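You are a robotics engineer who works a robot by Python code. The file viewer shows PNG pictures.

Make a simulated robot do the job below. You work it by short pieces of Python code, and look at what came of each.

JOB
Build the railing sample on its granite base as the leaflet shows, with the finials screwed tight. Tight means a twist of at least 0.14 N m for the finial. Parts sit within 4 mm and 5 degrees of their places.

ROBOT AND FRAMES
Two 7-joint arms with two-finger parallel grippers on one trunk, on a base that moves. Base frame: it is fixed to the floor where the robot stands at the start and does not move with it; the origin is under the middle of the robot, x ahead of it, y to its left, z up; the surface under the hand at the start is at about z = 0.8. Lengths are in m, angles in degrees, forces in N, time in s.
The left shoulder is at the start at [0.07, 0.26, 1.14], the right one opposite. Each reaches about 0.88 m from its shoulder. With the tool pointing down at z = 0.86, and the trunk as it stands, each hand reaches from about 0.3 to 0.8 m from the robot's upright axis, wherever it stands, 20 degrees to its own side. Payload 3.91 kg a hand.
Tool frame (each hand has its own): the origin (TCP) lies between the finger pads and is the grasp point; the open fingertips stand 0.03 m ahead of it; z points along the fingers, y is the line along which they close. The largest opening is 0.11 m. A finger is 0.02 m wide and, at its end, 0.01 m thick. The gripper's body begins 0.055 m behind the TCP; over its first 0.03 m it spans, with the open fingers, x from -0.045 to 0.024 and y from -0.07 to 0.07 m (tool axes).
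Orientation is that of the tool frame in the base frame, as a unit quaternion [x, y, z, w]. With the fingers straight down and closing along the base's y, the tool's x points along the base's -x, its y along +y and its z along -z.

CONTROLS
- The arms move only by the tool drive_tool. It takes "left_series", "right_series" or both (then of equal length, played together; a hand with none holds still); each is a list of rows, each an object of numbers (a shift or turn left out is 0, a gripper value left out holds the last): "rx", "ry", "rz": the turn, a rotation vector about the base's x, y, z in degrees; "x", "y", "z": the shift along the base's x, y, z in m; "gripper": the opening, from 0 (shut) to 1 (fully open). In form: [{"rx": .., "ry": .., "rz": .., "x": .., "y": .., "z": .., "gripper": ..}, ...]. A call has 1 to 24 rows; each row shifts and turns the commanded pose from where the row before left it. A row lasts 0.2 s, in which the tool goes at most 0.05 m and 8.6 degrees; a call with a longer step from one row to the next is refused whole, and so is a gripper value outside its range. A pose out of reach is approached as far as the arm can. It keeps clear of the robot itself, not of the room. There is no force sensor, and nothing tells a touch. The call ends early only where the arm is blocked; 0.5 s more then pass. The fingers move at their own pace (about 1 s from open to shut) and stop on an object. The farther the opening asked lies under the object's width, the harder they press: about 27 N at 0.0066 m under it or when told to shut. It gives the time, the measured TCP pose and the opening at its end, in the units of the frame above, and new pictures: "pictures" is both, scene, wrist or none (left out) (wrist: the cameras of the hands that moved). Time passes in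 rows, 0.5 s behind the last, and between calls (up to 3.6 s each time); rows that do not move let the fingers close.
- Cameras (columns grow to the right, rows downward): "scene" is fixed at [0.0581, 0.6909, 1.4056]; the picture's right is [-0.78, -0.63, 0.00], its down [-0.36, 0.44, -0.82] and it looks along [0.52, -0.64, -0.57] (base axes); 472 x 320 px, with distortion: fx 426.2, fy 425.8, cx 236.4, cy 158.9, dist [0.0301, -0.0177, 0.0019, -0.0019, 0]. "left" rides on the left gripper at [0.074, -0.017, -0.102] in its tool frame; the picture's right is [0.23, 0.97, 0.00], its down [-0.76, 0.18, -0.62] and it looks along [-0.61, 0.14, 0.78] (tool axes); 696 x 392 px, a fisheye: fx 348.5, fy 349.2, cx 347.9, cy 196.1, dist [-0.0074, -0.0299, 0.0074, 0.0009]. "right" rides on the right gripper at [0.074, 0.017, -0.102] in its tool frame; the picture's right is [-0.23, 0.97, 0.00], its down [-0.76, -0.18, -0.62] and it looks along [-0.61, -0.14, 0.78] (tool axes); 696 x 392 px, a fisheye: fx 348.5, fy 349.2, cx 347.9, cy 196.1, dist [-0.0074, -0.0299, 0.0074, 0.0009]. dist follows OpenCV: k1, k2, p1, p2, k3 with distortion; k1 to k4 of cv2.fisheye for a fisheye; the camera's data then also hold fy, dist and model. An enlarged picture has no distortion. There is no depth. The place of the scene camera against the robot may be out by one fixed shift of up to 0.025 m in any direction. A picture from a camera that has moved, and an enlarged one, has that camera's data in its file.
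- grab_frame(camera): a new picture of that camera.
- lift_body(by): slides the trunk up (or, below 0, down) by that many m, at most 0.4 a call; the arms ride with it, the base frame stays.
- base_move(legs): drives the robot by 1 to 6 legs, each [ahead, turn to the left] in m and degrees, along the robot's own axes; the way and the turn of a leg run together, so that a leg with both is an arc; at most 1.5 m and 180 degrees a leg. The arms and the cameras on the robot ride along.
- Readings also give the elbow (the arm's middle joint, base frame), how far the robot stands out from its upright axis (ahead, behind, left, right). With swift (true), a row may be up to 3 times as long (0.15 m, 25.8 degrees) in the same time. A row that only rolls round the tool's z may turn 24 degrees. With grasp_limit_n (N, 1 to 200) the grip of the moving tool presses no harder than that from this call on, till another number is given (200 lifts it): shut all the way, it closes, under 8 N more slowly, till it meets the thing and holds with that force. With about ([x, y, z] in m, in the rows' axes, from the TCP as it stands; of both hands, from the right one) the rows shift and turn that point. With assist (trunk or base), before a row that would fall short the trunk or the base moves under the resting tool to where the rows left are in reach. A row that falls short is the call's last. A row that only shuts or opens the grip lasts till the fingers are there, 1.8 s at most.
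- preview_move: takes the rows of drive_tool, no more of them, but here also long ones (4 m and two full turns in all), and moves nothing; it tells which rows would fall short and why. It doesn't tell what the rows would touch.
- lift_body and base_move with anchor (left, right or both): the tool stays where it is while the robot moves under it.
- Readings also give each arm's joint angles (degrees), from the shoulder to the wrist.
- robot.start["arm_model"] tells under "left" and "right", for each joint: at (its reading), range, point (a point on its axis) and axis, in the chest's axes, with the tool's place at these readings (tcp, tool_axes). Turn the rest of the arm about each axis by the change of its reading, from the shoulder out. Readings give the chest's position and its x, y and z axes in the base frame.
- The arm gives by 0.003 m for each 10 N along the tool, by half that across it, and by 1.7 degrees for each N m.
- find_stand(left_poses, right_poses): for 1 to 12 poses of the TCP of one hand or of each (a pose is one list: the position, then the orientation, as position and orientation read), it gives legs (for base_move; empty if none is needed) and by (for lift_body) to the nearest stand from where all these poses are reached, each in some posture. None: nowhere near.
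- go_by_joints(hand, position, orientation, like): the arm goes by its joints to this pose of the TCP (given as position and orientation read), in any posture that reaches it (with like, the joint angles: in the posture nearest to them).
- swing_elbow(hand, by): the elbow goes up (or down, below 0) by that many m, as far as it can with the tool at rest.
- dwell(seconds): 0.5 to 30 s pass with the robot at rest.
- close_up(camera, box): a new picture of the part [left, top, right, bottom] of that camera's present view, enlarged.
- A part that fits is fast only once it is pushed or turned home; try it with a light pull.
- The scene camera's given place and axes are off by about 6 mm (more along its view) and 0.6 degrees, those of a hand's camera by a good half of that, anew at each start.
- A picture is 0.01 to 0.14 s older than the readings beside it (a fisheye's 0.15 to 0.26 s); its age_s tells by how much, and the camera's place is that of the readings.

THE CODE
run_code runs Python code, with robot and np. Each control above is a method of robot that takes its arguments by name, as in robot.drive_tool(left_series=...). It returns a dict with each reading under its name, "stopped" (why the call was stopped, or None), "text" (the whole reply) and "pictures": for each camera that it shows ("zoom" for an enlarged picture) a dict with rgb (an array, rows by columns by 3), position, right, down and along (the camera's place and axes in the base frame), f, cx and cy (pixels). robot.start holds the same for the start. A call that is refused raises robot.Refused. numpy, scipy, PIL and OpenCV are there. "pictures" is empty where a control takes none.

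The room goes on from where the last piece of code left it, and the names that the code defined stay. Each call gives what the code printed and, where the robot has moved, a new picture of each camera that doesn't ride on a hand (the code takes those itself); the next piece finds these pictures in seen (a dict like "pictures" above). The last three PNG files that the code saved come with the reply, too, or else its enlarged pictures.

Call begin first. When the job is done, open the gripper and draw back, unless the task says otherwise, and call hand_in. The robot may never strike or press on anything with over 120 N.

Request:
begin()

```text
The code runs in /workdir/runs/start0.
clock: 0.0
left_position: [0.5029, 0.3774, 1.1416]
left_orientation: [0.0, 1.0, -0.001, 0.0]
left_finger_gap: 0.1097
left_joint angles: [-31.4, 146.7, 38.1, 94.5, -75.7, 44.6, 134.7]
left_elbow: [0.2625, 0.4531, 1.4065]
right_position: [0.4544, -0.0489, 1.0579]
right_orientation: [0.001, 1.0, 0.001, 0.0]
right_finger_gap: 0.1101
right_joint angles: [124.5, 8.2, -101.4, 105.0, -74.7, 31.4, -172.5]
right_elbow: [0.3857, -0.2857, 1.3514]
trunk travel left (down, up): [-0.65, 0.29]
robot x, y, heading: [0.0007, 0.0023, 0.1]
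stands out: [0.557, 0.284, 0.536, 0.347]
chest position: [-0.0009, 0.0007, 1.1406]
chest axes: [[1.0, 0.0, -0.0002], [0.0, 1.0, -0.0001], [0.0002, 0.0001, 1.0]]
at 0 s; pictures: scene
```

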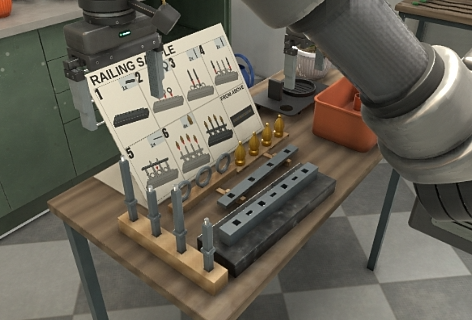

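```python
from PIL import Image
import cv2, json
def save(p,name):
    Image.fromarray(p['rgb']).save(name)
print(robot.start.keys())
r=robot.close_up(camera='scene',box=[80,15,270,205]); save(r['pictures']['zoom'],'z1.png'); print(r['text']); print(r['pictures']['zoom']['rgb'].shape)
r=robot.grab_frame(camera='left'); save(r['pictures']['left'],'l.png'); print({k:v for k,v in r['pictures']['left'].items() if k!='rgb'})
r=robot.grab_frame(camera='right'); save(r['pictures']['right'],'r.png')
print(robot.start['arm_model'])
```

```text
dict_keys(['stopped', 'text', 'clock', 'left_position', 'left_orientation', 'left_finger_gap', 'left_joint angles', 'left_elbow', 'right_position', 'right_orientation', 'right_finger_gap', 'right_joint angles', 'right_elbow', 'trunk travel left (down, up)', 'robot x, y, heading', 'stands out', 'chest position', 'chest axes', 'pictures', 'arm_model'])
1.68 times; it has an f, cx and cy of its own
(319, 472, 3)
{'position': array([0.4293, 0.3619, 1.2427]), 'right': array([-2.270e-01,  9.738e-01, -1.000e-04]), 'down': array([0.7624, 0.1778, 0.6222]), 'along': array([ 0.6059,  0.1412, -0.7829]), 'f': 348.5, 'cx': 347.9, 'cy': 196.1, 'fy': 349.2, 'dist': array([-0.0074, -0.0299,  0.0074,  0.0009]), 'model': 'fisheye', 'age_s': 0.197}
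{'left': {'at': [-31.4, 146.68, 38.1, 94.55, -75.65, 44.55, 134.68], 'range': [[-66.0, 170.0], [-23.0, 147.0], [-147.0, 147.0], [2.0, 144.0], [-84.0, 84.0], [-115.0, 115.0], [-172.0, 172.0]], 'point': [[0.0698, 0.1876, 0.0001], [0.0698, 0.26, 0.0001], [0.1192, 0.3224, 0.0811], [0.2608, 0.4519, 0.2663], [0.4646, 0.3382, 0.247], [0.5028, 0.3769, 0.1918], [0.5028, 0.3769, 0.1368]], 'axis': [[0.0, -1.0, -0.0001], [0.8536, 0.0001, -0.5209], [-0.4353, -0.5493, -0.7133], [0.3016, 0.6576, -0.6904], [-0.5011, -0.5067, -0.7015], [-0.7111, 0.7031, 0.0002], [0.0001, -0.0001, 1.0]], 'slides': [False, False, False, False, False, False, False], 'tcp': [0.5028, 0.3769, 0.0018], 'tool_axes': [[-1.0, 0.0, 0.0001], [0.0, 1.0, 0.0001], [-0.0001, 0.0001, -1.0]]}, 'right': {'at': [124.55, 8.23, -101.42, 104.95, -74.67, 31.37, -172.46], 'range': [[-66.0, 170.0], [-23.0, 147.0], [-147.0, 147.0], [2.0, 144.0], [-84.0, 84.0], [-115.0, 115.0], [-172.0, 172.0]], 'point': [[0.0698, -0.1879, 0.0001], [0.0698, -0.2603, 0.0001], [0.1623, -0.2766, 0.0638], [0.3853, -0.2844, 0.2099], [0.4138, -0.0548, 0.1737], [0.4538, -0.0495, 0.1075], [0.4539, -0.0495, 0.0525]], 'axis': [[0.0, -1.0, -0.0001], [0.5672, 0.0001, -0.8236], [0.8151, -0.1432, 0.5614], [-0.5327, 0.1958, 0.8234], [0.8463, 0.112, 0.5208], [-0.1314, 0.9913, 0.0003], [0.0003, 0.0004, -1.0]], 'slides': [False, False, False, False, False, False, False], 'tcp': [0.4539, -0.0494, -0.0825], 'tool_axes': [[-1.0, -0.0002, -0.0003], [-0.0002, 1.0, 0.0004], [0.0003, 0.0004, -1.0]]}}
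at 0 s; pictures: z1.png, l.png, r.png
```

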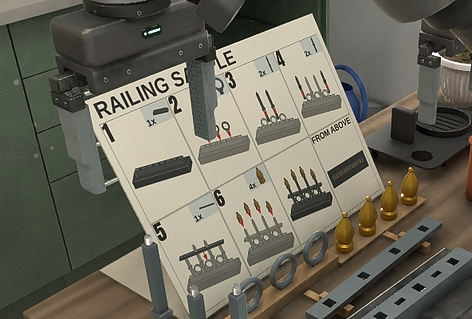

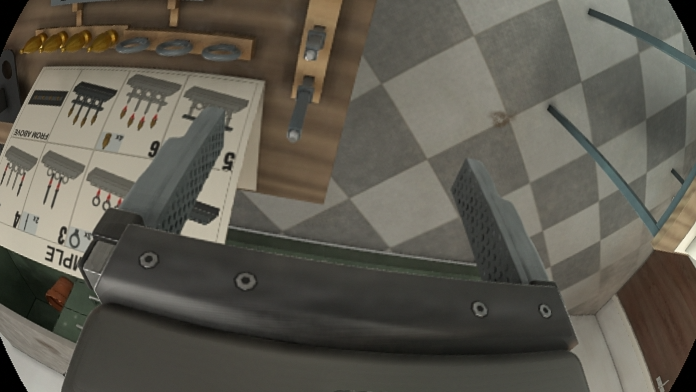

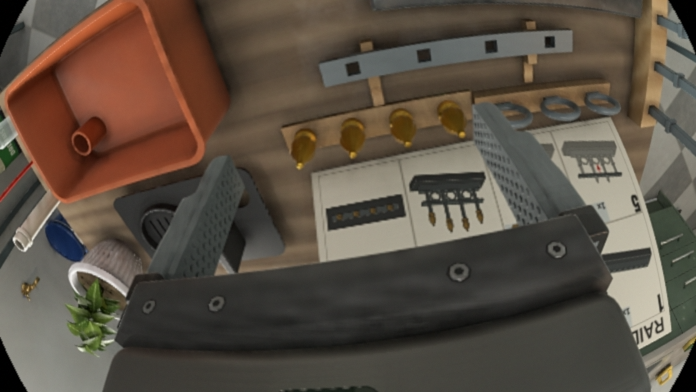

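```python
r=robot.drive_tool(left_series=[{'y':0.03,'x':0.02,'z':0.025}]*4)
print(r['text'])
def zoom(cam,box,name=None):
    r=robot.close_up(camera=cam,box=box); p=r['pictures']['zoom']
    if name: save(p,name)
    return p
def tile(ims,name,cols=2):
    h=max(i.shape[0] for i in ims); w=max(i.shape[1] for i in ims)
    rows=(len(ims)+cols-1)//cols
    o=np.zeros((h*rows,w*cols,3),np.uint8)
    for k,i in enumerate(ims):
        o[(k//cols)*h:(k//cols)*h+i.shape[0],(k%cols)*w:(k%cols)*w+i.shape[1]]=i
    Image.fromarray(o).save(name)
ims=[zoom('scene',b)['rgb'] for b in ([85,70,175,131],[135,55,225,116],[170,35,260,96],[185,88,275,149])]
tile(ims,'a.png')
ims=[zoom('scene',b)['rgb'] for b in ([110,130,200,191],[150,113,240,174],[190,100,280,161],[80,20,230,122])]
tile(ims,'b.png')
```

```text
clock: 1.4
left_position: [0.5167, 0.401, 1.159]
left_orientation: [0.0, 1.0, -0.003, 0.003]
left_finger_gap: 0.1097
left_joint angles: [-33.6, 146.7, 39.6, 85.3, -83.1, 44.9, 124.1]
left_elbow: [0.2678, 0.4511, 1.3988]
left hand out of reach, approached as far as the arm can: row 1 (row 1: joint 2, 5 at its end (1 is at the shoulder); short by 0.012 m and 0.0 degrees)
right_position: [0.4544, -0.0487, 1.0578]
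right_orientation: [0.001, 1.0, 0.001, 0.0]
right_finger_gap: 0.1101
right_joint angles: [124.5, 8.2, -101.5, 104.9, -74.7, 31.4, -172.5]
right_elbow: [0.3857, -0.2857, 1.3514]
left joints allow a turn about the tool's z of: [290.0, -40.0]
trunk travel left (down, up): [-0.65, 0.29]
robot x, y, heading: [0.0007, 0.0023, 0.1]
stands out: [0.57, 0.284, 0.535, 0.347]
chest position: [-0.0011, 0.0007, 1.1408]
chest axes: [[1.0, 0.0, 0.0], [0.0, 1.0, -0.0001], [0.0, 0.0001, 1.0]]
at 1 s; pictures: scene, a.png, b.png
```

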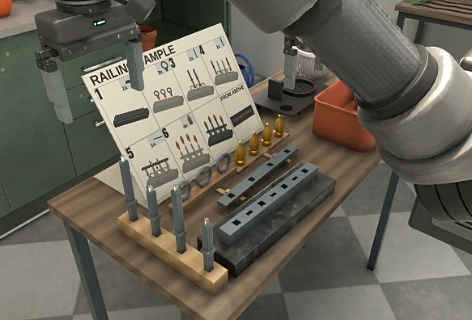

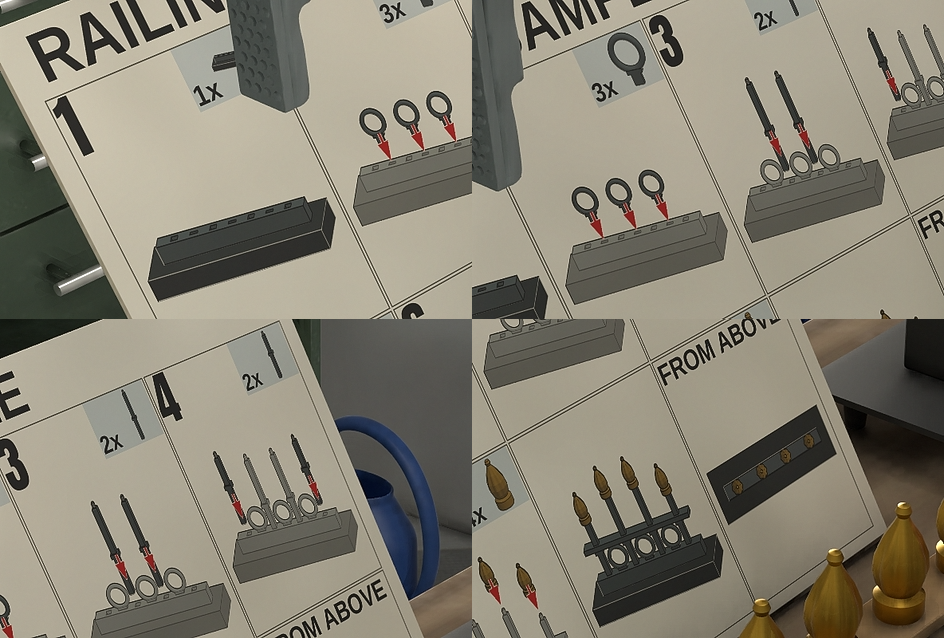

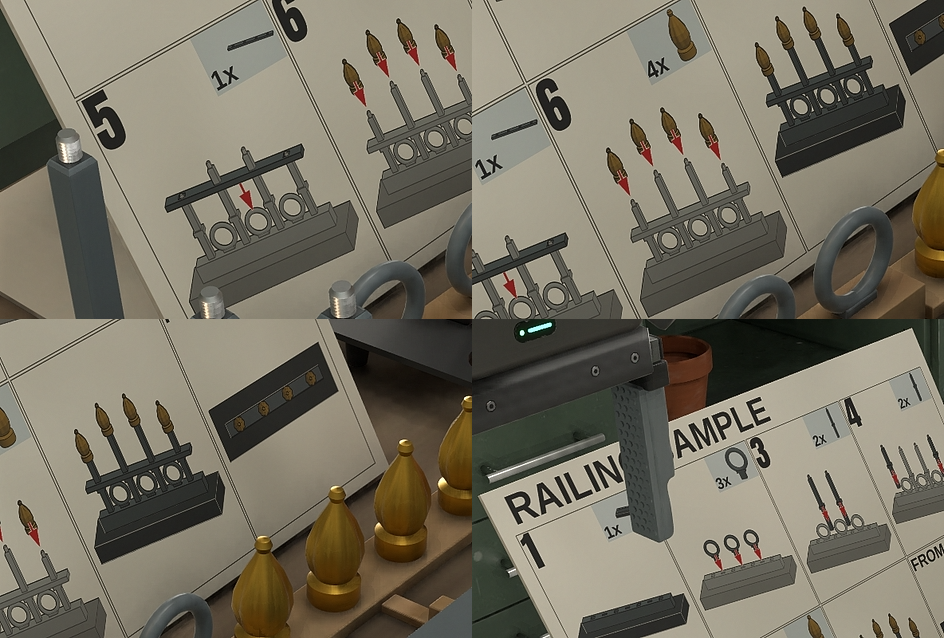

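```python
ims=[zoom('scene',b)['rgb'] for b in ([100,145,260,295],[195,155,345,280],[165,145,255,206],[215,105,310,210])]
tile(ims,'a.png')
ims=[zoom('scene',b)['rgb'] for b in ([205,190,285,260],[260,155,340,225],[105,150,195,250],[160,180,250,290])]
tile(ims,'b.png')
ims=[zoom('scene',b)['rgb'] for b in ([105,70,165,130],[130,130,190,190],[160,110,220,170],[190,105,250,155])]
tile(ims,'c.png')
```

```text
at 1 s; pictures: a.png, b.png, c.png
```

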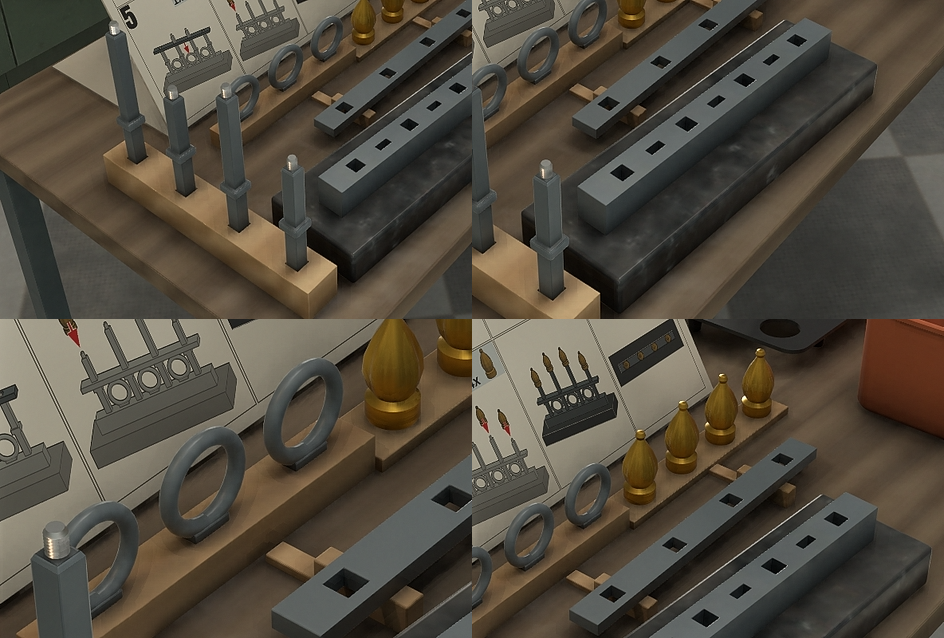

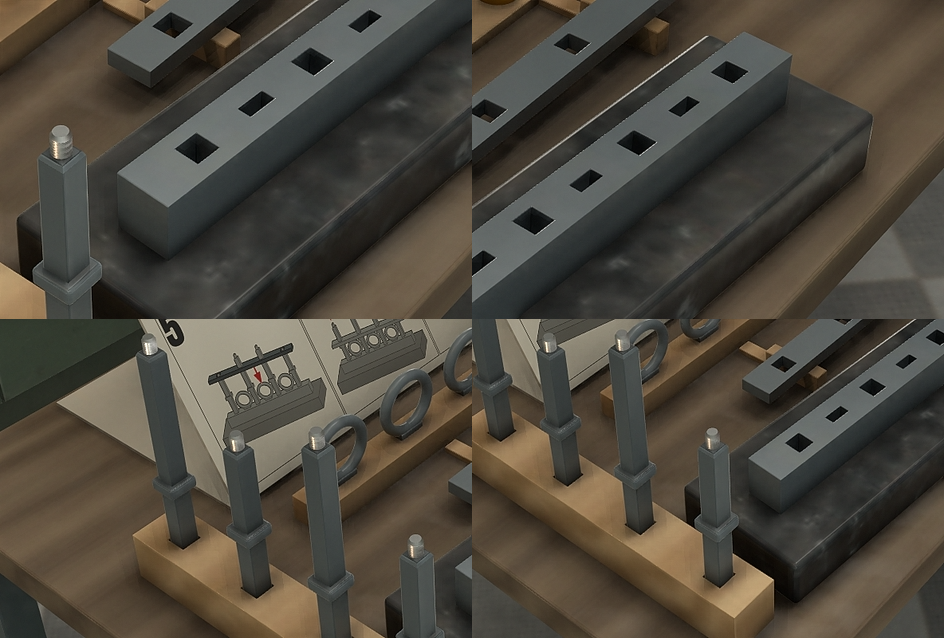

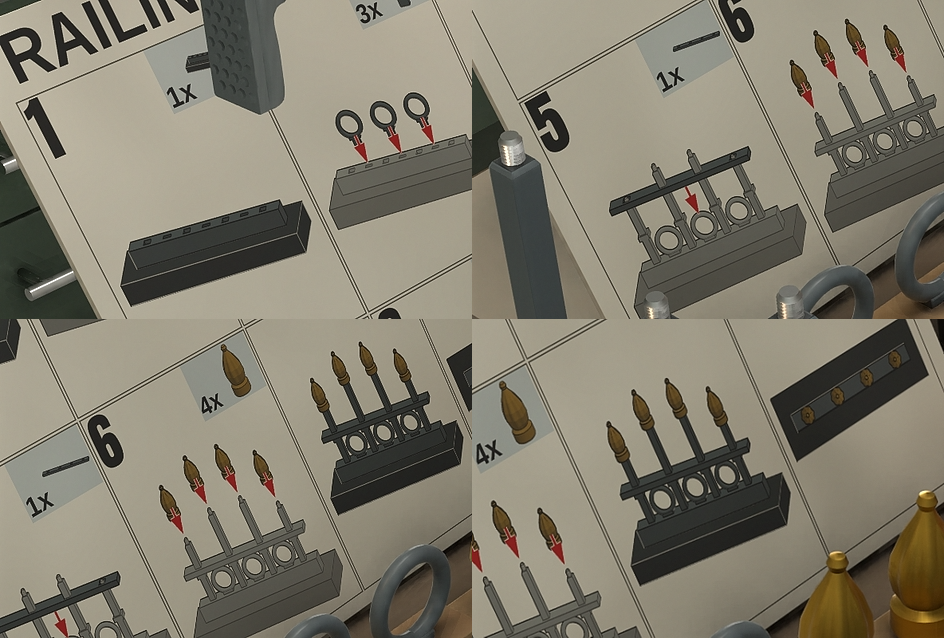

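```python
from scipy.spatial.transform import Rotation as Rot
import time
def camR(p): return np.stack([p['right'],p['down'],p['along']],1)
def Kof(p): return np.array([[p['f'],0,p['cx']],[0,p.get('fy',p['f']),p['cy']],[0,0,1.]])
def norm_xy(p,uv):
    uv=np.array(uv,float).reshape(-1,1,2)
    if p.get('model')=='fisheye': return cv2.fisheye.undistortPoints(uv,Kof(p),np.array(p['dist'],float)).reshape(-1,2)
    d=p.get('dist'); d=np.zeros(5) if d is None else np.array(d,float)
    return cv2.undistortPoints(uv,Kof(p),d).reshape(-1,2)
def ray(p,uv):
    xy=norm_xy(p,uv); v=np.c_[xy,np.ones(len(xy))]@camR(p).T
    return v/np.linalg.norm(v,axis=1,keepdims=True)
def onz(p,uv,z):
    v=ray(p,uv); o=np.array(p['position']); return o+v*((z-o[2])/v[:,2:3])
def proj(p,X):
    X=np.array(X,float).reshape(-1,3); c=(X-p['position'])@np.linalg.inv(camR(p)).T
    if p.get('model')=='fisheye':
        return cv2.fisheye.projectPoints(c.reshape(-1,1,3),np.zeros(3),np.zeros(3),Kof(p),np.array(p['dist'],float))[0].reshape(-1,2)
    d=p.get('dist'); d=np.zeros(5) if d is None else np.array(d,float)
    return cv2.projectPoints(c,np.zeros(3),np.zeros(3),Kof(p),d)[0].reshape(-1,2)
def tri(obs):
    A=np.zeros((3,3));b=np.zeros(3)
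    for p,uv in obs:
        v=ray(p,uv)[0]; M=np.eye(3)-np.outer(v,v); A+=M; b+=M@p['position']
    X=np.linalg.solve(A,b)
    return X,[np.round(proj(p,X)[0]-uv,1) for p,uv in obs]
np.set_printoptions(precision=4,suppress=True,linewidth=150)
S=seen['scene']; print({k:v for k,v in S.items() if k!='rgb'})
R0=robot.grab_frame(camera='right')['pictures']['right']
zp=zoom('scene',[195,155,345,280]); print({k:v for k,v in zp.items() if k!='rgb'})
for nm,a,b in [('toprail h1',(236,194),(550,42)),('toprail h4',(289,151),(352,68)),('fin4 tip',(280,115),(297,168)),('fin1 tip',(240,141),(463,137))]:
    print(nm,tri([(S,a),(R0,b)]))
print('table corners',onz(S,[(47,201),(215,320),(383,155)],0.8))
print('base holes',onz(zp,[(622-472,172),(796-472,41)],0.86))
print('granite',onz(zp,[(50,212),(148,275),(404,63)],0.83))
print('bars',onz(S,[(133,219),(157,237),(181,250),(208,269)],0.83))
print('leaflet',onz(S,[(262,128),(137,205)],0.80))
```

```text
{'position': array([0.0581, 0.6909, 1.4056]), 'right': array([-0.7764, -0.6303,  0.    ]), 'down': array([-0.3562,  0.4388, -0.8249]), 'along': array([ 0.5199, -0.6405, -0.5652]), 'f': 426.2, 'cx': 236.4, 'cy': 158.9, 'fy': 425.8, 'dist': array([ 0.0301, -0.0177,  0.0019, -0.0019,  0.    ]), 'model': 'radial', 'age_s': 0.017}
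{'position': array([0.0581, 0.6909, 1.4056]), 'right': array([-0.7764, -0.6303,  0.    ]), 'down': array([-0.3562,  0.4388, -0.8249]), 'along': array([ 0.5199, -0.6405, -0.5652]), 'f': 1089.9, 'cx': 149.9, 'cy': 10.0, 'age_s': 0.017}
toprail h1 (array([0.486 , 0.1561, 0.8437]), [array([2.7, 1.8]), array([2.8, 6. ])])
toprail h4 (array([ 0.4865, -0.0487,  0.8457]), [array([3.6, 1.5]), array([5.2, 8.1])])
fin4 tip (array([ 0.5633, -0.1217,  0.8825]), [array([3.7, 2.5]), array([ 5.3, 10.2])])
fin1 tip (array([0.5637, 0.0417, 0.8828]), [array([3.7, 3.2]), array([ 4.3, 10.7])])
table corners [[ 0.8338  0.391   0.8   ]
 [ 0.3518  0.3836  0.8   ]
 [ 0.3368 -0.2446  0.8   ]]
base holes [[0.4285 0.2345 0.86  ]
 [0.4156 0.0155 0.86  ]]
granite [[ 0.479   0.289   0.83  ]
 [ 0.3848  0.2905  0.83  ]
 [ 0.3639 -0.0376  0.83  ]]
bars [[0.6137 0.3304 0.83  ]
 [0.5396 0.3344 0.83  ]
 [0.481  0.3294 0.83  ]
 [0.4131 0.3314 0.83  ]]
leaflet [[ 0.6563 -0.1603  0.8   ]
 [ 0.6709  0.2773  0.8   ]]
at 1 s; pictures: 028_zoom.png
```

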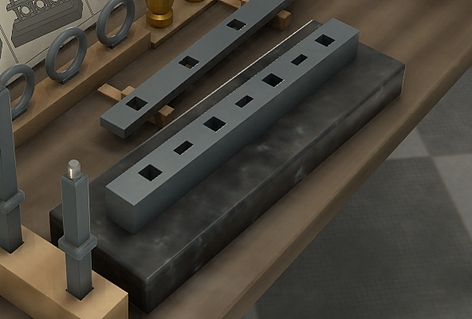

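```python
from scipy.optimize import least_squares
AM=robot.start['arm_model']
def fk(hand,q,full=False):
    m=AM[hand]; R=np.eye(3); t=np.zeros(3); pts=[]
    for i in range(7):
        a=np.array(m['axis'][i]); a=a/np.linalg.norm(a); p=np.array(m['point'][i])
        pts.append(R@p+t)
        Ri=Rot.from_rotvec(a*np.radians(q[i]-m['at'][i])).as_matrix()
        t=t+R@(p-Ri@p); R=R@Ri
    T=R@np.array(m['tcp'])+t; A=R@np.array(m['tool_axes']).T
    return (T,A,np.array(pts)) if full else (T,A)
print(fk('left',[-33.6, 146.7, 39.6, 85.3, -83.1, 44.9, 124.1]))
DOWN=np.array([[-1,0,0],[0,1,0],[0,0,-1.]])
def Rz(d): return Rot.from_euler('z',d,degrees=True).as_matrix()
def Rx(d): return Rot.from_euler('x',d,degrees=True).as_matrix()
def Ry(d): return Rot.from_euler('y',d,degrees=True).as_matrix()
def ik(hand,P,R,chest,q0,w=0.002):
    rg=np.array(AM[hand]['range']); mid=rg.mean(1); half=(rg[:,1]-rg[:,0])/2
    def f(q):
        T,A=fk(hand,q)
        return np.r_[(T+chest-P),0.3*Rot.from_matrix(A@R.T).as_rotvec(),w*((q-mid)/half)**3]
    s=least_squares(f,np.clip(q0,rg[:,0]+.1,rg[:,1]-.1),bounds=(rg[:,0],rg[:,1]),max_nfev=60)
    e=np.linalg.norm(s.fun[:6]); marg=np.min(np.minimum(s.x-rg[:,0],rg[:,1]-s.x))
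    return s.x,e,marg
rng=np.random.default_rng(0)
t0=time.time()
for hand,P in [('left',[0.45,0.15,0.92]),('right',[0.45,0.05,0.92])]:
  rg=np.array(AM[hand]['range'])
  for cz in (1.14,1.28,1.40):
    sols=[]
    for k in range(10):
        q,e,m=ik(hand,np.array(P),DOWN,np.array([0,0,cz]),rng.uniform(rg[:,0],rg[:,1]))
        if e<1e-3 and not any(np.abs(q-s).max()<15 for s in sols):
            sols.append(q); print(hand,cz,q.round(0),round(m),(fk(hand,q,True)[2][3]+[0,0,cz]).round(2))
print(time.time()-t0)
```

```text
(array([0.517 , 0.4008, 0.0184]), array([[-1.    , -0.0009,  0.0059],
       [-0.001 ,  1.    , -0.0055],
       [-0.0059, -0.0055, -1.    ]]))
left 1.14 [ 121.   17. -126.  120.  -53.   13. -172.] 0 [0.4  0.35 1.31]
left 1.4 [  12.    3.  -27.  100.   23. -111.    5.] 4 [0.18 0.26 1.04]
left 1.4 [  72.   20. -108.   95.  -67.  -19.  164.] 8 [0.41 0.36 1.28]
right 1.4 [  85.  -18. -136.   75.  -45.    6. -172.] 0 [ 0.42 -0.12  1.35]
right 1.4 [  21.  -14.  -44.   78.   23. -104.   24.] 9 [ 0.22 -0.15  1.07]
right 1.4 [  68.   -9. -101.   67.  -74.  -17.  166.] 6 [ 0.41 -0.17  1.25]
7.450379848480225
at 1 s; pictures: none, as the robot has not moved
```

```python
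def fkfast(hand,q):
    m=AMP[hand]; R=np.eye(3); t=np.zeros(3); ax=[];pt=[]
    for i in range(7):
        a=m['a'][i]; p=m['p'][i]; ax.append(R@a); pt.append(R@p+t)
        th=np.radians(q[i]-m['at'][i]); K=m['K'][i]
        Ri=np.eye(3)+np.sin(th)*K+(1-np.cos(th))*m['K2'][i]
        t=t+R@(p-Ri@p); R=R@Ri
    return R@m['tcp']+t,R@m['A'],np.array(ax),np.array(pt)
AMP={}
for h in ('left','right'):
    m=AM[h]; a=np.array(m['axis']); a/=np.linalg.norm(a,axis=1,keepdims=True)
    K=[np.array([[0,-v[2],v[1]],[v[2],0,-v[0]],[-v[1],v[0],0]]) for v in a]
    AMP[h]=dict(a=a,p=np.array(m['point']),at=np.array(m['at']),K=K,K2=[k@k for k in K],tcp=np.array(m['tcp']),A=Rot.from_matrix(np.array(m['tool_axes']).T).as_matrix(),rg=np.array(m['range']))
def ik2(hand,P,R,chest,q0,free7=True,it=60):
    rg=AMP[hand]['rg'].copy()
    if free7: rg[6]=[-1000,1000]
    q=np.clip(np.array(q0,float),rg[:,0],rg[:,1])
    for k in range(it):
        T,A,ax,pt=fkfast(hand,q)
        e=np.r_[P-chest-T,0.3*Rot.from_matrix(R@A.T).as_rotvec()]
        J=np.r_[np.cross(ax,T-pt).T,0.3*ax.T]
        Jp=J.T@np.linalg.inv(J@J.T+1e-4*np.eye(6))
        g=np.exp(-(q-rg[:,0])/15)-np.exp(-(rg[:,1]-q)/15)
        dq=Jp@e+(np.eye(7)-Jp@J)@g*(0.6 if k<it-8 else 0)
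        n=np.abs(dq).max()
        if n>0.4: dq*=0.4/n
        q=np.clip(q+np.degrees(dq),rg[:,0],rg[:,1])
    if free7: q[6]=(q[6]+180)%360-180
    return q,np.linalg.norm(e),np.min(np.minimum(q-rg[:,0],rg[:,1]-q)[:6])
t0=time.time()
for hand,Ps in [('left',[[0.41,0.0,0.9],[0.41,0.22,1.0],[0.6,0.31,0.95],[0.56,-0.12,0.87]]),('right',[[0.41,0.0,0.9],[0.41,0.22,1.0],[0.56,0.2,0.87],[0.56,-0.12,0.87]])]:
  for cz in (1.10,1.2,1.3,1.40):
    out=[]
    for P in Ps:
        q,e,m=ik2(hand,np.array(P),DOWN,np.array([0,0,cz]),[80,20,-105,95,-60,0,170])
        out.append(f"{q.round().astype(int)} m{m:.0f}"+('' if e<1e-3 else ' X'))
    print(hand,cz,' | '.join(out))
print(time.time()-t0)
```

```text
left 1.1 [ 119   -2 -113  112  -57   18 -156] m21 | [ 137   32 -119  129  -64   29 -176] m15 | [ 121   27 -130   82  -69   31  141] m15 | [ 108  -23 -130   50  -60   42  174] m0 X
left 1.2 [ 105   -4 -116  109  -60    5 -159] m19 | [ 122   31 -121  132  -62   12 -174] m12 | [ 108   29 -126   82  -66   20  142] m18 | [  94  -23 -131   42  -61   33  169] m0 X
left 1.3 [  89   -5 -118  100  -62   -6 -167] m18 | [ 106   30 -123  128  -62   -4 -177] m16 | [  95   29 -121   76  -63   11  138] m21 | [  81  -23 -145   31  -51   36  171] m0 X
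left 1.4 [  72   -4 -116   85  -63  -15  179] m19 | [  89   30 -121  118  -62  -15  175] m22 | [  81   26 -115   63  -60    5  130] m24 | [  66  -23 -147    7  -13   57 -157] m0 X
right 1.1 [ 119   -2 -113  112  -57   18 -156] m21 | [ 135  -23 -116   68  -50   52 -158] m0 X | [ 108  -23 -146   41  -43   57 -171] m0 X | [ 112   10 -122   90  -62   21  169] m22
right 1.2 [ 105   -4 -116  109  -60    5 -159] m19 | [ 118  -23 -113   68  -61   35 -163] m0 X | [  91  -23 -147   29  -54   48  177] m0 X | [  98   10 -121   85  -61   11  165] m23
right 1.3 [  89   -5 -118  100  -62   -6 -167] m18 | [  99  -23 -112   63  -68   19 -170] m0 X | [  74  -23 -147    7   -9   63 -147] m0 X | [  84    9 -118   74  -61    2  157] m23
right 1.4 [  72   -4 -116   85  -63  -15  179] m19 | [  80  -23 -112   50  -72    4  179] m0 X | [  66  -23 -147    4   -6   59 -145] m0 X | [  69    5 -111   54  -60   -4  142] m24
1.598290205001831
at 1 s; pictures: none, as the robot has not moved
```

```python
def quat(R): return Rot.from_matrix(R).as_quat().tolist()
def brief(r):
    for h in ('left','right'):
        print(h,r[h+'_position'],r[h+'_orientation'],r[h+'_finger_gap'],r[h+'_joint angles'])
    print('chest',r['chest position'],'stopped',r['stopped'],'t',r['clock'])
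r=robot.lift_body(by=0.2); brief(r)
chest=np.array(r['chest position'])
for yaw in (90,-90,180):
    print(yaw,ik2('left',np.array([0.45,0.28,1.25]),Rz(yaw)@DOWN,chest,[80,20,-105,95,-60,0,170]))
    print(yaw,ik2('right',np.array([0.45,-0.2,1.25]),Rz(yaw)@DOWN,chest,[80,20,-105,95,-60,0,170]))
```

```text
left [0.5184, 0.4011, 1.3579] [0.0, 1.0, -0.003, 0.003] 0.1097 [-33.8, 146.7, 40.1, 84.9, -83.8, 44.8, 123.6]
right [0.455, -0.0485, 1.2574] [0.001, 1.0, 0.001, 0.0] 0.1101 [124.7, 8.2, -101.6, 104.9, -74.5, 31.5, -172.5]
chest [0.0008, -0.0002, 1.3385] stopped None t 4.5
90 (array([ 138.2793,   36.843 , -125.2233,  120.0917,  -68.5323,   30.5293, -102.8031]), np.float64(1.7111381242956556e-16), np.float64(15.467656407865121))
90 (array([ 135.8125,   26.542 , -120.5384,  119.36  ,  -63.3779,   31.3903,   89.2177]), np.float64(1.3295557300643978e-16), np.float64(20.6221394121577))
-90 (array([ 138.2786,   36.844 , -125.2264,  120.085 ,  -68.5343,   30.5294,   77.188 ]), np.float64(1.7982316981513656e-16), np.float64(15.465679113013522))
-90 (array([ 135.8187,   26.5584, -120.5362,  119.3834,  -63.3807,   31.3868,  -90.7759]), np.float64(1.0988360478134997e-16), np.float64(20.619328263481243))
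180 (array([ 138.2777,   36.8408, -125.2247,  120.0855,  -68.5324,   30.5297,  -12.8075]), np.float64(2.5790572127934327e-16), np.float64(15.467599244260441))
180 (array([ 135.8162,   26.5466, -120.5321,  119.3793,  -63.3759,   31.388 ,   -0.7657]), np.float64(3.541798317738049e-16), np.float64(20.624061453546446))
at 4 s; pictures: scene
```

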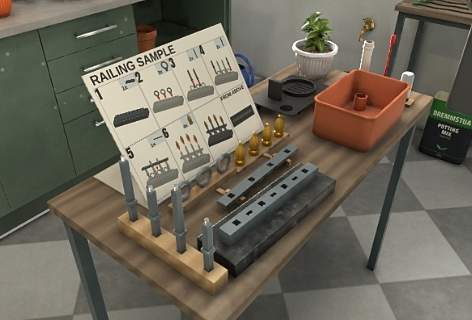

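```python
S0=seen['scene']; save(S0,'/workdir/ref_scene.png')
REF={}
for nm,b in dict(p1=[85,70,175,131],base=[195,155,345,280],bars=[100,145,260,295]).items(): REF[nm]=zoom('scene',b)
save(REF['p1'],'a.png')
r=robot.go_by_joints(hand='right',position=[0.45,-0.25,1.22],orientation=quat(Rz(90)@DOWN),like=[130,30,-120,115,-63,28,89]); brief(r)
try:
    r=robot.go_by_joints(hand='left',position=[0.47,0.30,1.25],orientation=quat(Rz(-90)@DOWN),like=[138,37,-125,120,-68,30,77]); brief(r)
except robot.Refused as e: print('refused',e)
```

```text
left [0.5181, 0.4021, 1.3591] [0.0, 1.0, -0.003, 0.003] 0.1097 [-33.9, 146.5, 40.2, 85.1, -83.6, 44.6, 123.8]
right [0.4499, -0.2484, 1.2204] [-0.706, 0.708, -0.003, 0.001] 0.1101 [130.3, 34.8, -118.6, 121.8, -69.8, 25.2, 83.5]
chest [-0.0009, 0.0, 1.3407] stopped None t 9.7
left [0.4708, 0.3, 1.2497] [0.708, 0.706, 0.002, -0.001] 0.1097 [135.2, 38.5, -123.4, 114.8, -73.3, 29.5, 70.4]
right [0.4502, -0.2488, 1.2201] [-0.706, 0.708, -0.003, 0.001] 0.1101 [130.8, 34.6, -119.6, 121.8, -68.9, 25.3, 83.4]
chest [-0.0007, 0.0, 1.3409] stopped None t 15.9
at 16 s; pictures: scene, ref_scene.png, a.png
```

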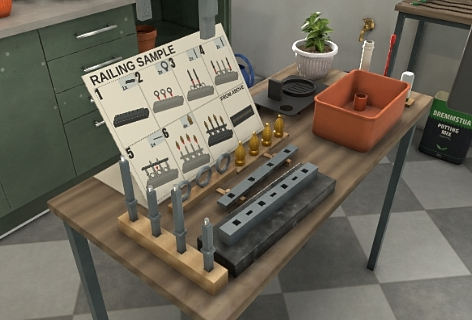

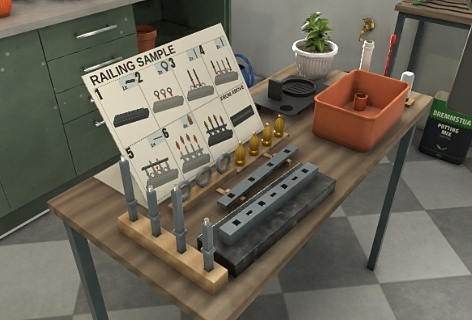

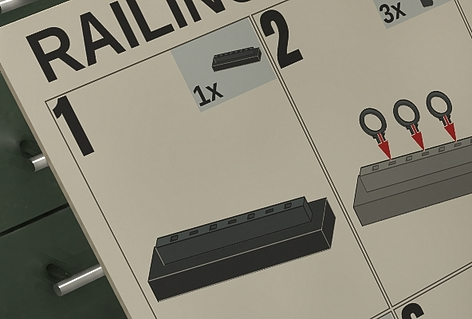

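```python
def ony(p,uv,y):
    v=ray(p,uv); o=np.array(p['position']); return o+v*((y-o[1])/v[:,1:2])
def onx(p,uv,x):
    v=ray(p,uv); o=np.array(p['position']); return o+v*((x-o[0])/v[:,0:1])
print('bar tops',ony(S,[(124,156),(150,186),(175,185),(206,218)],0.331))
print('leaflet top',ony(S,[(83,71)],0.277),ony(S,[(220,24)],-0.16))
LAST=r
CMD={'left':[np.array([0.47,0.30,1.25]),Rz(-90)@DOWN],'right':[np.array([0.45,-0.25,1.22]),Rz(90)@DOWN]}
def meas(h,r=None):
    r=r or LAST
    return np.array(r[h+'_position']),Rot.from_quat(r[h+'_orientation']).as_matrix()
def rows_to(h,P,R,step=0.03,astep=7.5,start=None,nmin=1):
    P0,R0=start or CMD[h]
    d=np.array(P)-P0; rv=Rot.from_matrix(R@R0.T).as_rotvec(degrees=True)
    n=max(nmin,int(np.ceil(np.linalg.norm(d)/step-1e-9)),int(np.ceil(np.linalg.norm(rv)/astep-1e-9)))
    return [dict(x=d[0]/n,y=d[1]/n,z=d[2]/n,rx=rv[0]/n,ry=rv[1]/n,rz=rv[2]/n) for _ in range(n)]
def play(h,rows,**kw):
    global LAST
    for i in range(0,len(rows),24):
        ch=[{k:float(v) for k,v in w.items()} for w in rows[i:i+24]]
        r=robot.drive_tool(**{h+'_series':ch},**kw); LAST=r
        for w in ch:
            CMD[h][0]=CMD[h][0]+np.array([w.get(k,0) for k in 'xyz'])
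            CMD[h][1]=Rot.from_rotvec([w.get(k,0) for k in ('rx','ry','rz')],degrees=True).as_matrix()@CMD[h][1]
        if r['stopped'] or 'out of reach' in r['text'] or 'short' in r['text']:
            print(r['text']); CMD[h]=list(meas(h)); raise RuntimeError('move fell short')
    return r
def err(h):
    P,R=meas(h); return (P-CMD[h][0])*1000,Rot.from_matrix(R@CMD[h][1].T).as_rotvec(degrees=True)
def st(h):
    P,R=meas(h); e,a=err(h)
    print(h,P,'err mm',e.round(1),'deg',a.round(2),'gap',LAST[h+'_finger_gap'],'q',np.round(LAST[h+'_joint angles']).astype(int),'t',LAST['clock'])
def move(h,P=None,R=None,step=0.03,astep=7.5,grip=None,quiet=False,settle=1,**kw):
    P=CMD[h][0] if P is None else np.array(P,float); R=CMD[h][1] if R is None else R
    rows=rows_to(h,P,R,step,astep)+[{'x':0} for _ in range(settle)]
    if grip is not None: rows[0]['gripper']=grip
    r=play(h,rows,**kw)
    if not quiet: st(h)
    return r
def rel(h,d,**kw): return move(h,CMD[h][0]+np.array(d),**kw)
def grip(h,g,**kw):
    r=play(h,[{'gripper':g}],**kw); st(h); return r
def grab(cam):
    return robot.grab_frame(camera=cam)['pictures'][cam]
def Y(yaw): return Rz(yaw)@DOWN
move('left',[0.45,0.22,1.12],Y(-90))
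p=grab('left'); save(p,'a.png')
zp=zoom('left',[174,0,522,196],'b.png'); print({k:v for k,v in zp.items() if k!='rgb'},zp['rgb'].shape)
```

```text
bar tops [[0.6052 0.331  0.9842]
 [0.5434 0.331  0.9476]
 [0.4777 0.331  0.982 ]
 [0.4119 0.331  0.9484]]
leaflet top [[0.7715 0.277  1.0816]] [[ 0.8042 -0.16    1.0629]]
left [0.45   0.2223 1.1196] err mm [-0.   2.3 -0.4] deg [ 0.24 -0.24 -0.16] gap 0.1097 q [ 118   30 -122  123  -63   11   89] t 17.8
{'position': array([0.4309, 0.2968, 1.2216]), 'right': array([0.9738, 0.2272, 0.003 ]), 'down': array([ 0.1766, -0.7646,  0.6199]), 'along': array([ 0.1432, -0.6031, -0.7848]), 'f': 549.7, 'cx': 347.6, 'cy': 543.7, 'age_s': 0.208} (696, 696, 3)
at 18 s; pictures: scene, a.png, b.png
```

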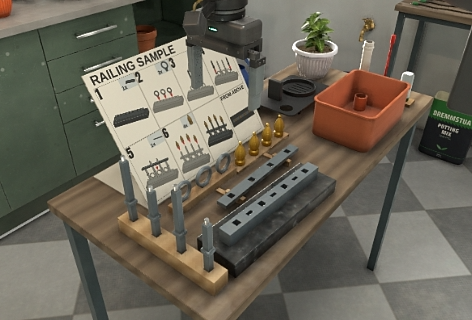

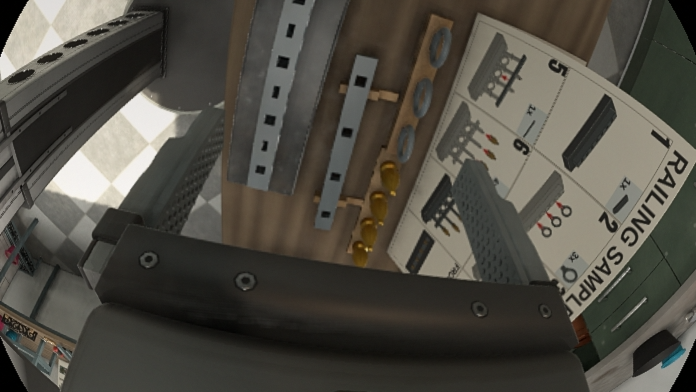

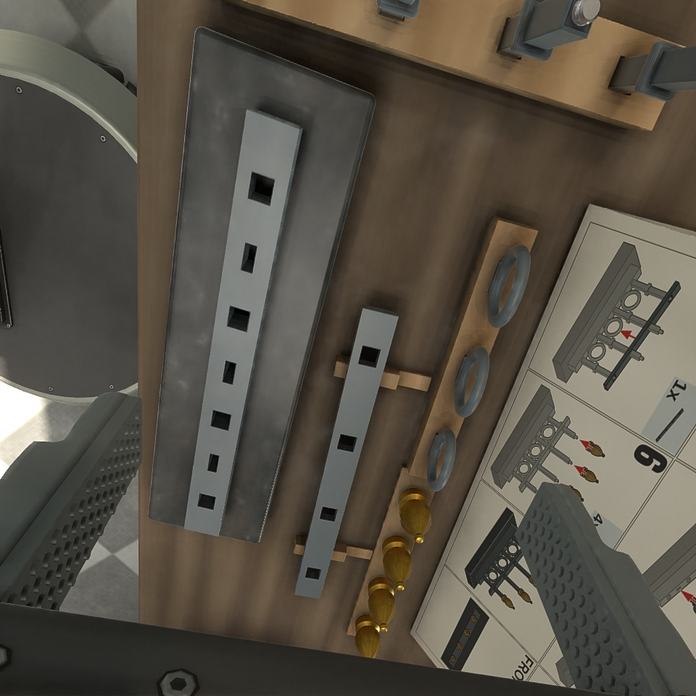

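```python
MOUNT={'left':dict(p=np.array([0.074,-0.017,-0.102])),'right':dict(p=np.array([0.074,0.017,-0.102]))}
def look(cam,pts,name=None,pad=6,full=None):
    full=full or grab(cam)
    uv=proj(full,pts); H,W=full['rgb'].shape[:2]
    b=[max(0,uv[:,0].min()-pad),max(0,uv[:,1].min()-pad),min(W,uv[:,0].max()+pad),min(H,uv[:,1].max()+pad)]
    z=zoom(cam,[int(round(v)) for v in b],name); z['cam']=cam
    if cam!='scene': z['tcp']=meas(cam); z['q']=LAST[cam+'_joint angles']; z['cmd']=[CMD[cam][0].copy(),CMD[cam][1].copy()]
    return z
def boxpts(c,h):
    c=np.array(c,float); h=np.array(h,float)*np.ones(3)
    return np.array([c+h*[a,b,d] for a in(-1,1) for b in(-1,1) for d in(-1,1)])
def rect(p,o,u,v,ur,vr,res=0.0002):
    us=np.arange(ur[0],ur[1],res); vs=np.arange(vr[0],vr[1],res)
    U,V=np.meshgrid(us,vs); X=np.array(o)+U[...,None]*np.array(u)+V[...,None]*np.array(v)
    uv=proj(p,X.reshape(-1,3)).reshape(U.shape+(2,)).astype(np.float32)
    return cv2.remap(p['rgb'],uv[...,0],uv[...,1],cv2.INTER_CUBIC)
VIEWS=[]
def view(h):
    full=grab(h)
    a=look(h,boxpts([0.415,0.11,0.85],[0.02,0.12,0.005]),full=full)
    VIEWS.append(a); return a
zA=zp
a=view('left'); print(a['f'],a['rgb'].shape)
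move('left',[0.42,0.20,1.05],Y(-90)); view('left')
move('left',[0.40,0.12,1.08],Y(-130)); view('left')
move('left',[0.40,0.11,1.10],Y(-180)); view('left')
tile([v['rgb'] for v in VIEWS],'a.png')
```

```text
1090.2 (696, 696, 3)
left [0.4217 0.2002 1.0512] err mm [1.7 0.2 1.2] deg [ 0.24 -0.08 -0.16] gap 0.1097 q [ 109   26 -124  126  -60   -1   95] t 18.8
left [0.3998 0.1202 1.0805] err mm [-0.2  0.2  0.5] deg [ 0.1   0.05 -0.2 ] gap 0.1097 q [ 112   14 -118  127  -60    4   69] t 20.7
left [0.401  0.1106 1.1002] err mm [1.  0.6 0.2] deg [ 0.23 -0.11 -0.11] gap 0.1097 q [ 115   12 -118  127  -58    7   20] t 22.6
at 23 s; pictures: scene, a.png
```

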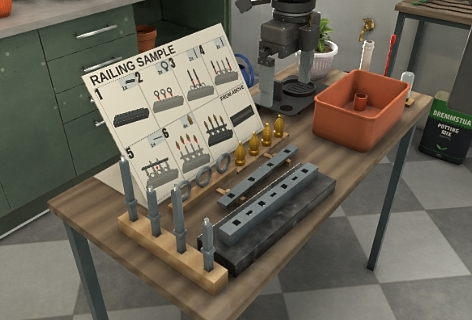

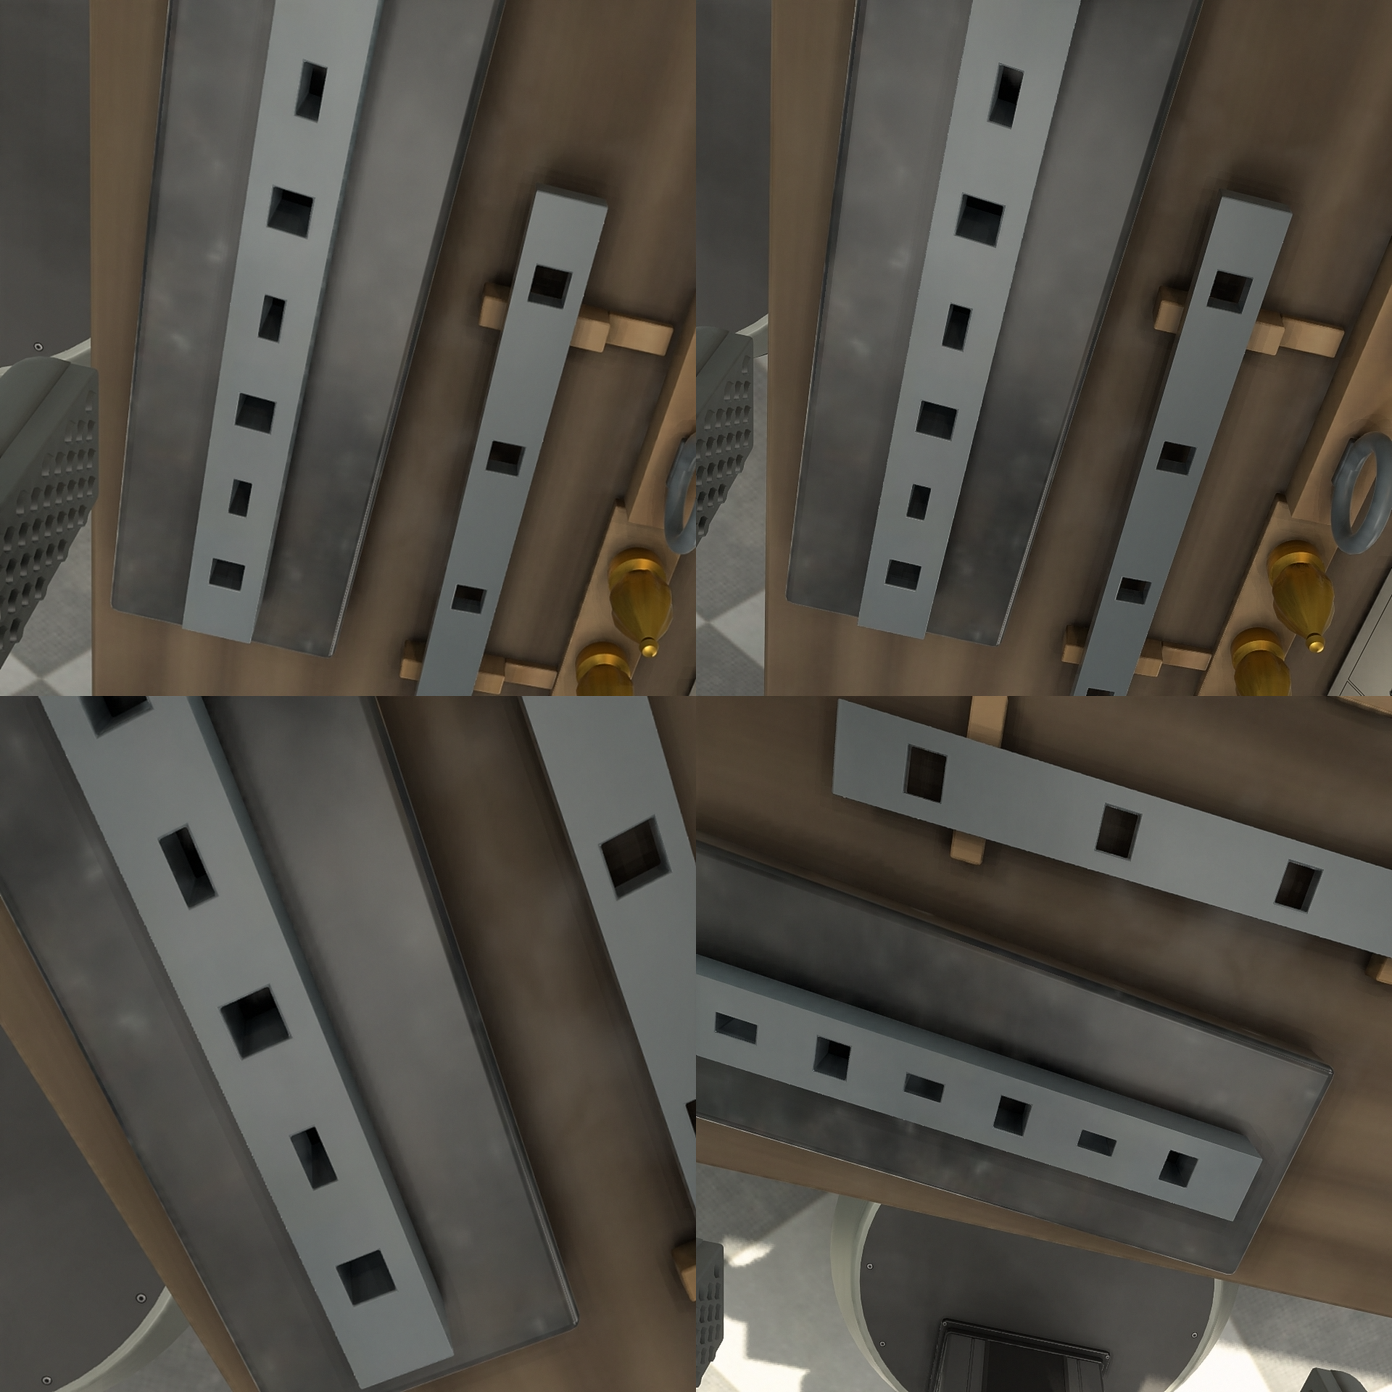

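```python
move('left',[0.41,0.08,1.08],Y(-225)); view('left')
move('left',[0.42,0.02,1.06],Y(-270)); view('left')
move('left',[0.42,0.08,1.06],Y(-270)@Ry(-20)); view('left')
print(CMD['left'][1])
move('left',[0.44,0.12,1.08],Y(-315)); view('left')
tile([v['rgb'] for v in VIEWS[4:]],'a.png')
```

```text
left [0.4104 0.0802 1.0799] err mm [ 0.4  0.2 -0.1] deg [ 0.41  0.08 -0.18] gap 0.1097 q [ 113    7 -120  121  -56    7  -25] t 24.1
left [0.4214 0.0212 1.0615] err mm [1.4 1.2 1.5] deg [ 0.24  0.08 -0.16] gap 0.1097 q [ 112   -3 -122  112  -53    9  -69] t 25.9
left [0.4193 0.0792 1.0609] err mm [-0.7 -0.8  0.9] deg [ 0.12 -0.14  0.31] gap 0.1097 q [ 112   -9 -125  109  -66   17  -69] t 26.9
[[ 0.     -1.     -0.    ]
 [-0.9397 -0.      0.342 ]
 [-0.342  -0.     -0.9397]]
left [0.4416 0.1213 1.0828] err mm [1.6 1.3 2.8] deg [-0.04  0.11 -0.08] gap 0.1097 q [ 115   12 -126  119  -52    8 -123] t 29.0
at 29 s; pictures: scene, a.png
```

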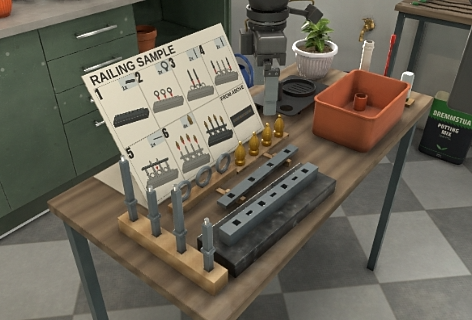

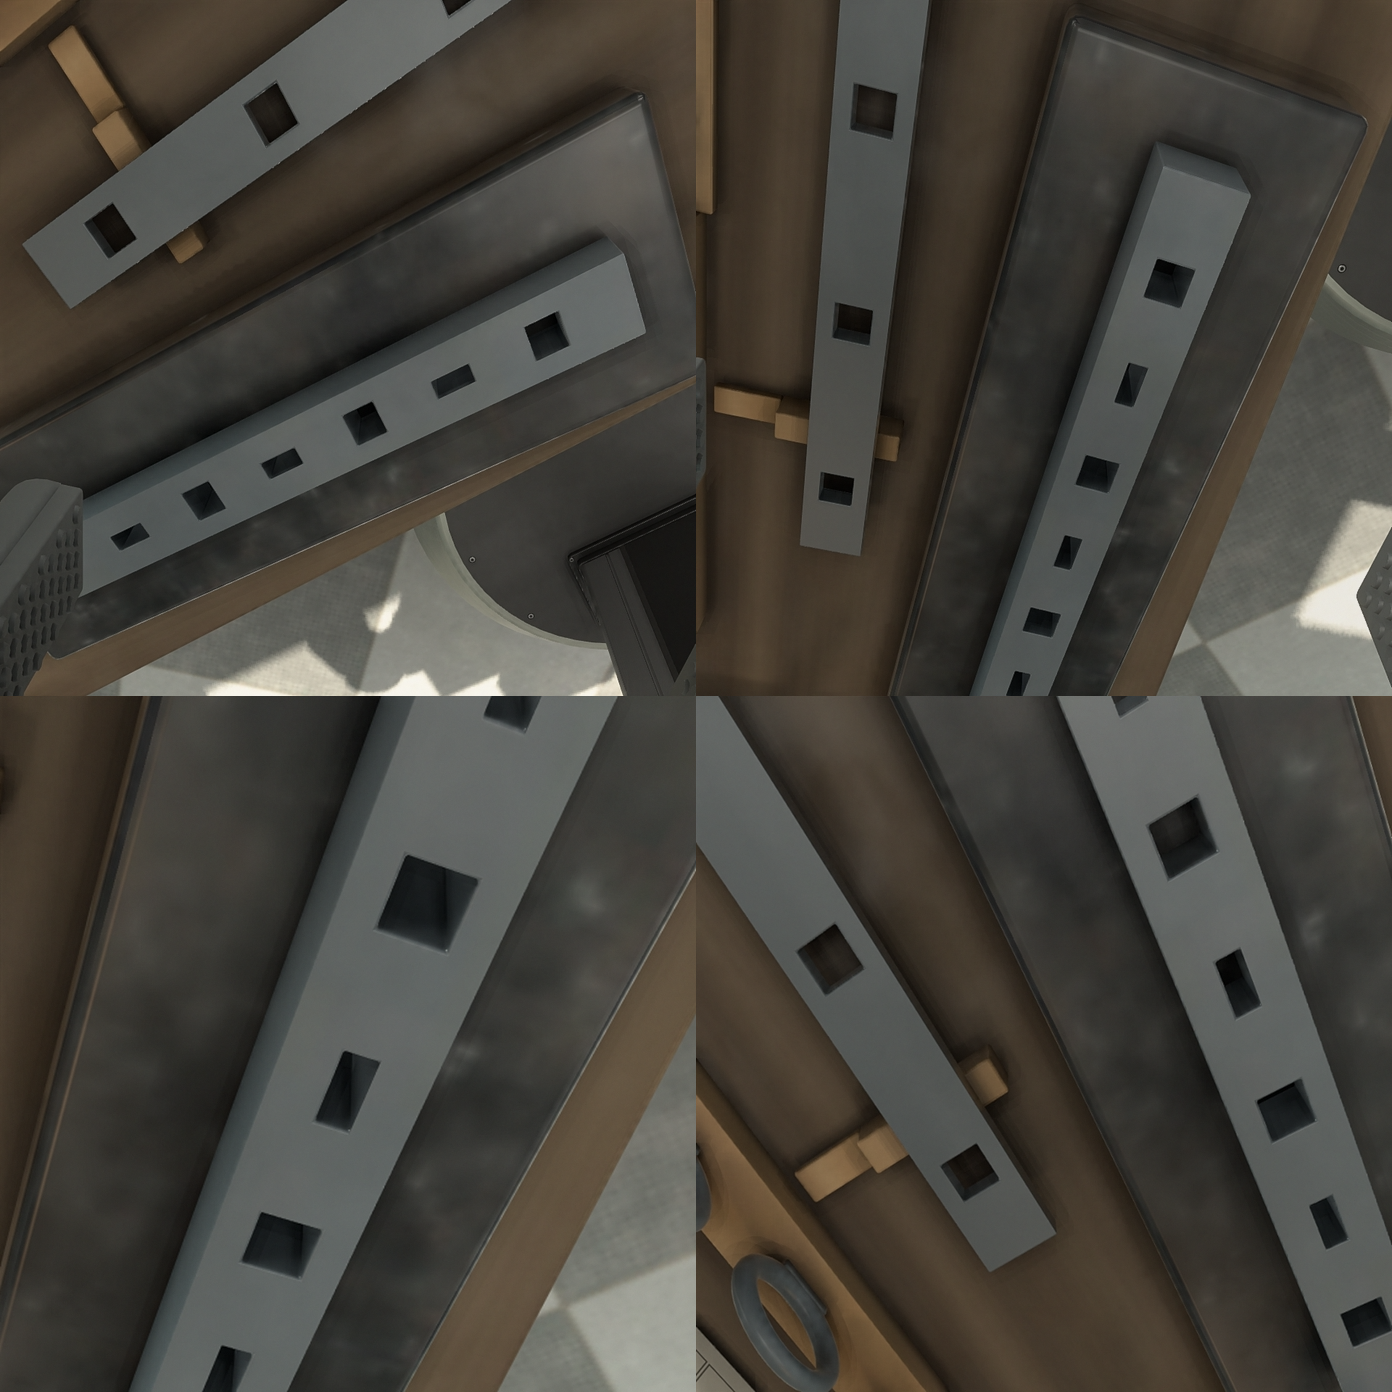

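```python
V=VIEWS
print('base h7 (y min)',tri([(V[0],(226.5,574.5)),(V[1],(903-696,574.5)),(V[2],(366,1276.5-696)),(V[3],(1181-696,1168-696)),(V[4],(546.5,336)),(V[5],(1169-696,282))]))
print('base h3',tri([(V[0],(291,212)),(V[1],(980-696,219)),(V[3],(833-696,1058-696)),(V[4],(203.5,500)),(V[5],(1041-696,622))]))
print('top h1',tri([(V[0],(550,286.5)),(V[1],(1230-696,291)),(V[2],(634,857-696)),(V[3],(925-696,773-696)),(V[4],(110,230)),(V[5],(836-696,489)),(V[7],(970-696,1171-696))]))
r=robot.dwell(seconds=1.0); LAST=r; st('left')
r=robot.dwell(seconds=1.0); LAST=r; st('left')
ims=[rect(v,[0,0,0.855],[1,0,0],[0,1,0],(0.38,0.44),(-0.04,0.26),0.0003) for v in [zA]+V]
tile(ims,'a.png',cols=9)
```

```text
base h7 (y min) (array([0.3801, 0.0442, 0.8711]), [array([-0.1, -2.5]), array([2. , 8.3]), array([ -2.8, -13.6]), array([ 1.6, -3.8]), array([ 4.3, -1.9]), array([9.7, 3.8])])
base h3 (array([0.3911, 0.1844, 0.871 ]), [array([ 4.1, -1.5]), array([10. ,  0.1]), array([ 3.8, -8.1]), array([ 8.5, 10.5]), array([4.9, 2.3])])
top h1 (array([0.476 , 0.1539, 0.8578]), [array([-13.5,  59.3]), array([ 2.3, 65.8]), array([ -72.2, -272. ]), array([34.3, 13.4]), array([15.4, 19.3]), array([ 5. , 11.2]), array([ -9.7, -13.6])])
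left [0.4418 0.1212 1.0813] err mm [1.8 1.2 1.3] deg [0.11 0.04 0.03] gap 0.1097 q [ 115   12 -126  119  -52    8 -123] t 30.0
left [0.4418 0.1211 1.0814] err mm [1.8 1.1 1.4] deg [0.11 0.04 0.03] gap 0.1097 q [ 115   12 -126  119  -52    8 -123] t 31.0
at 31 s; pictures: scene, a.png
```

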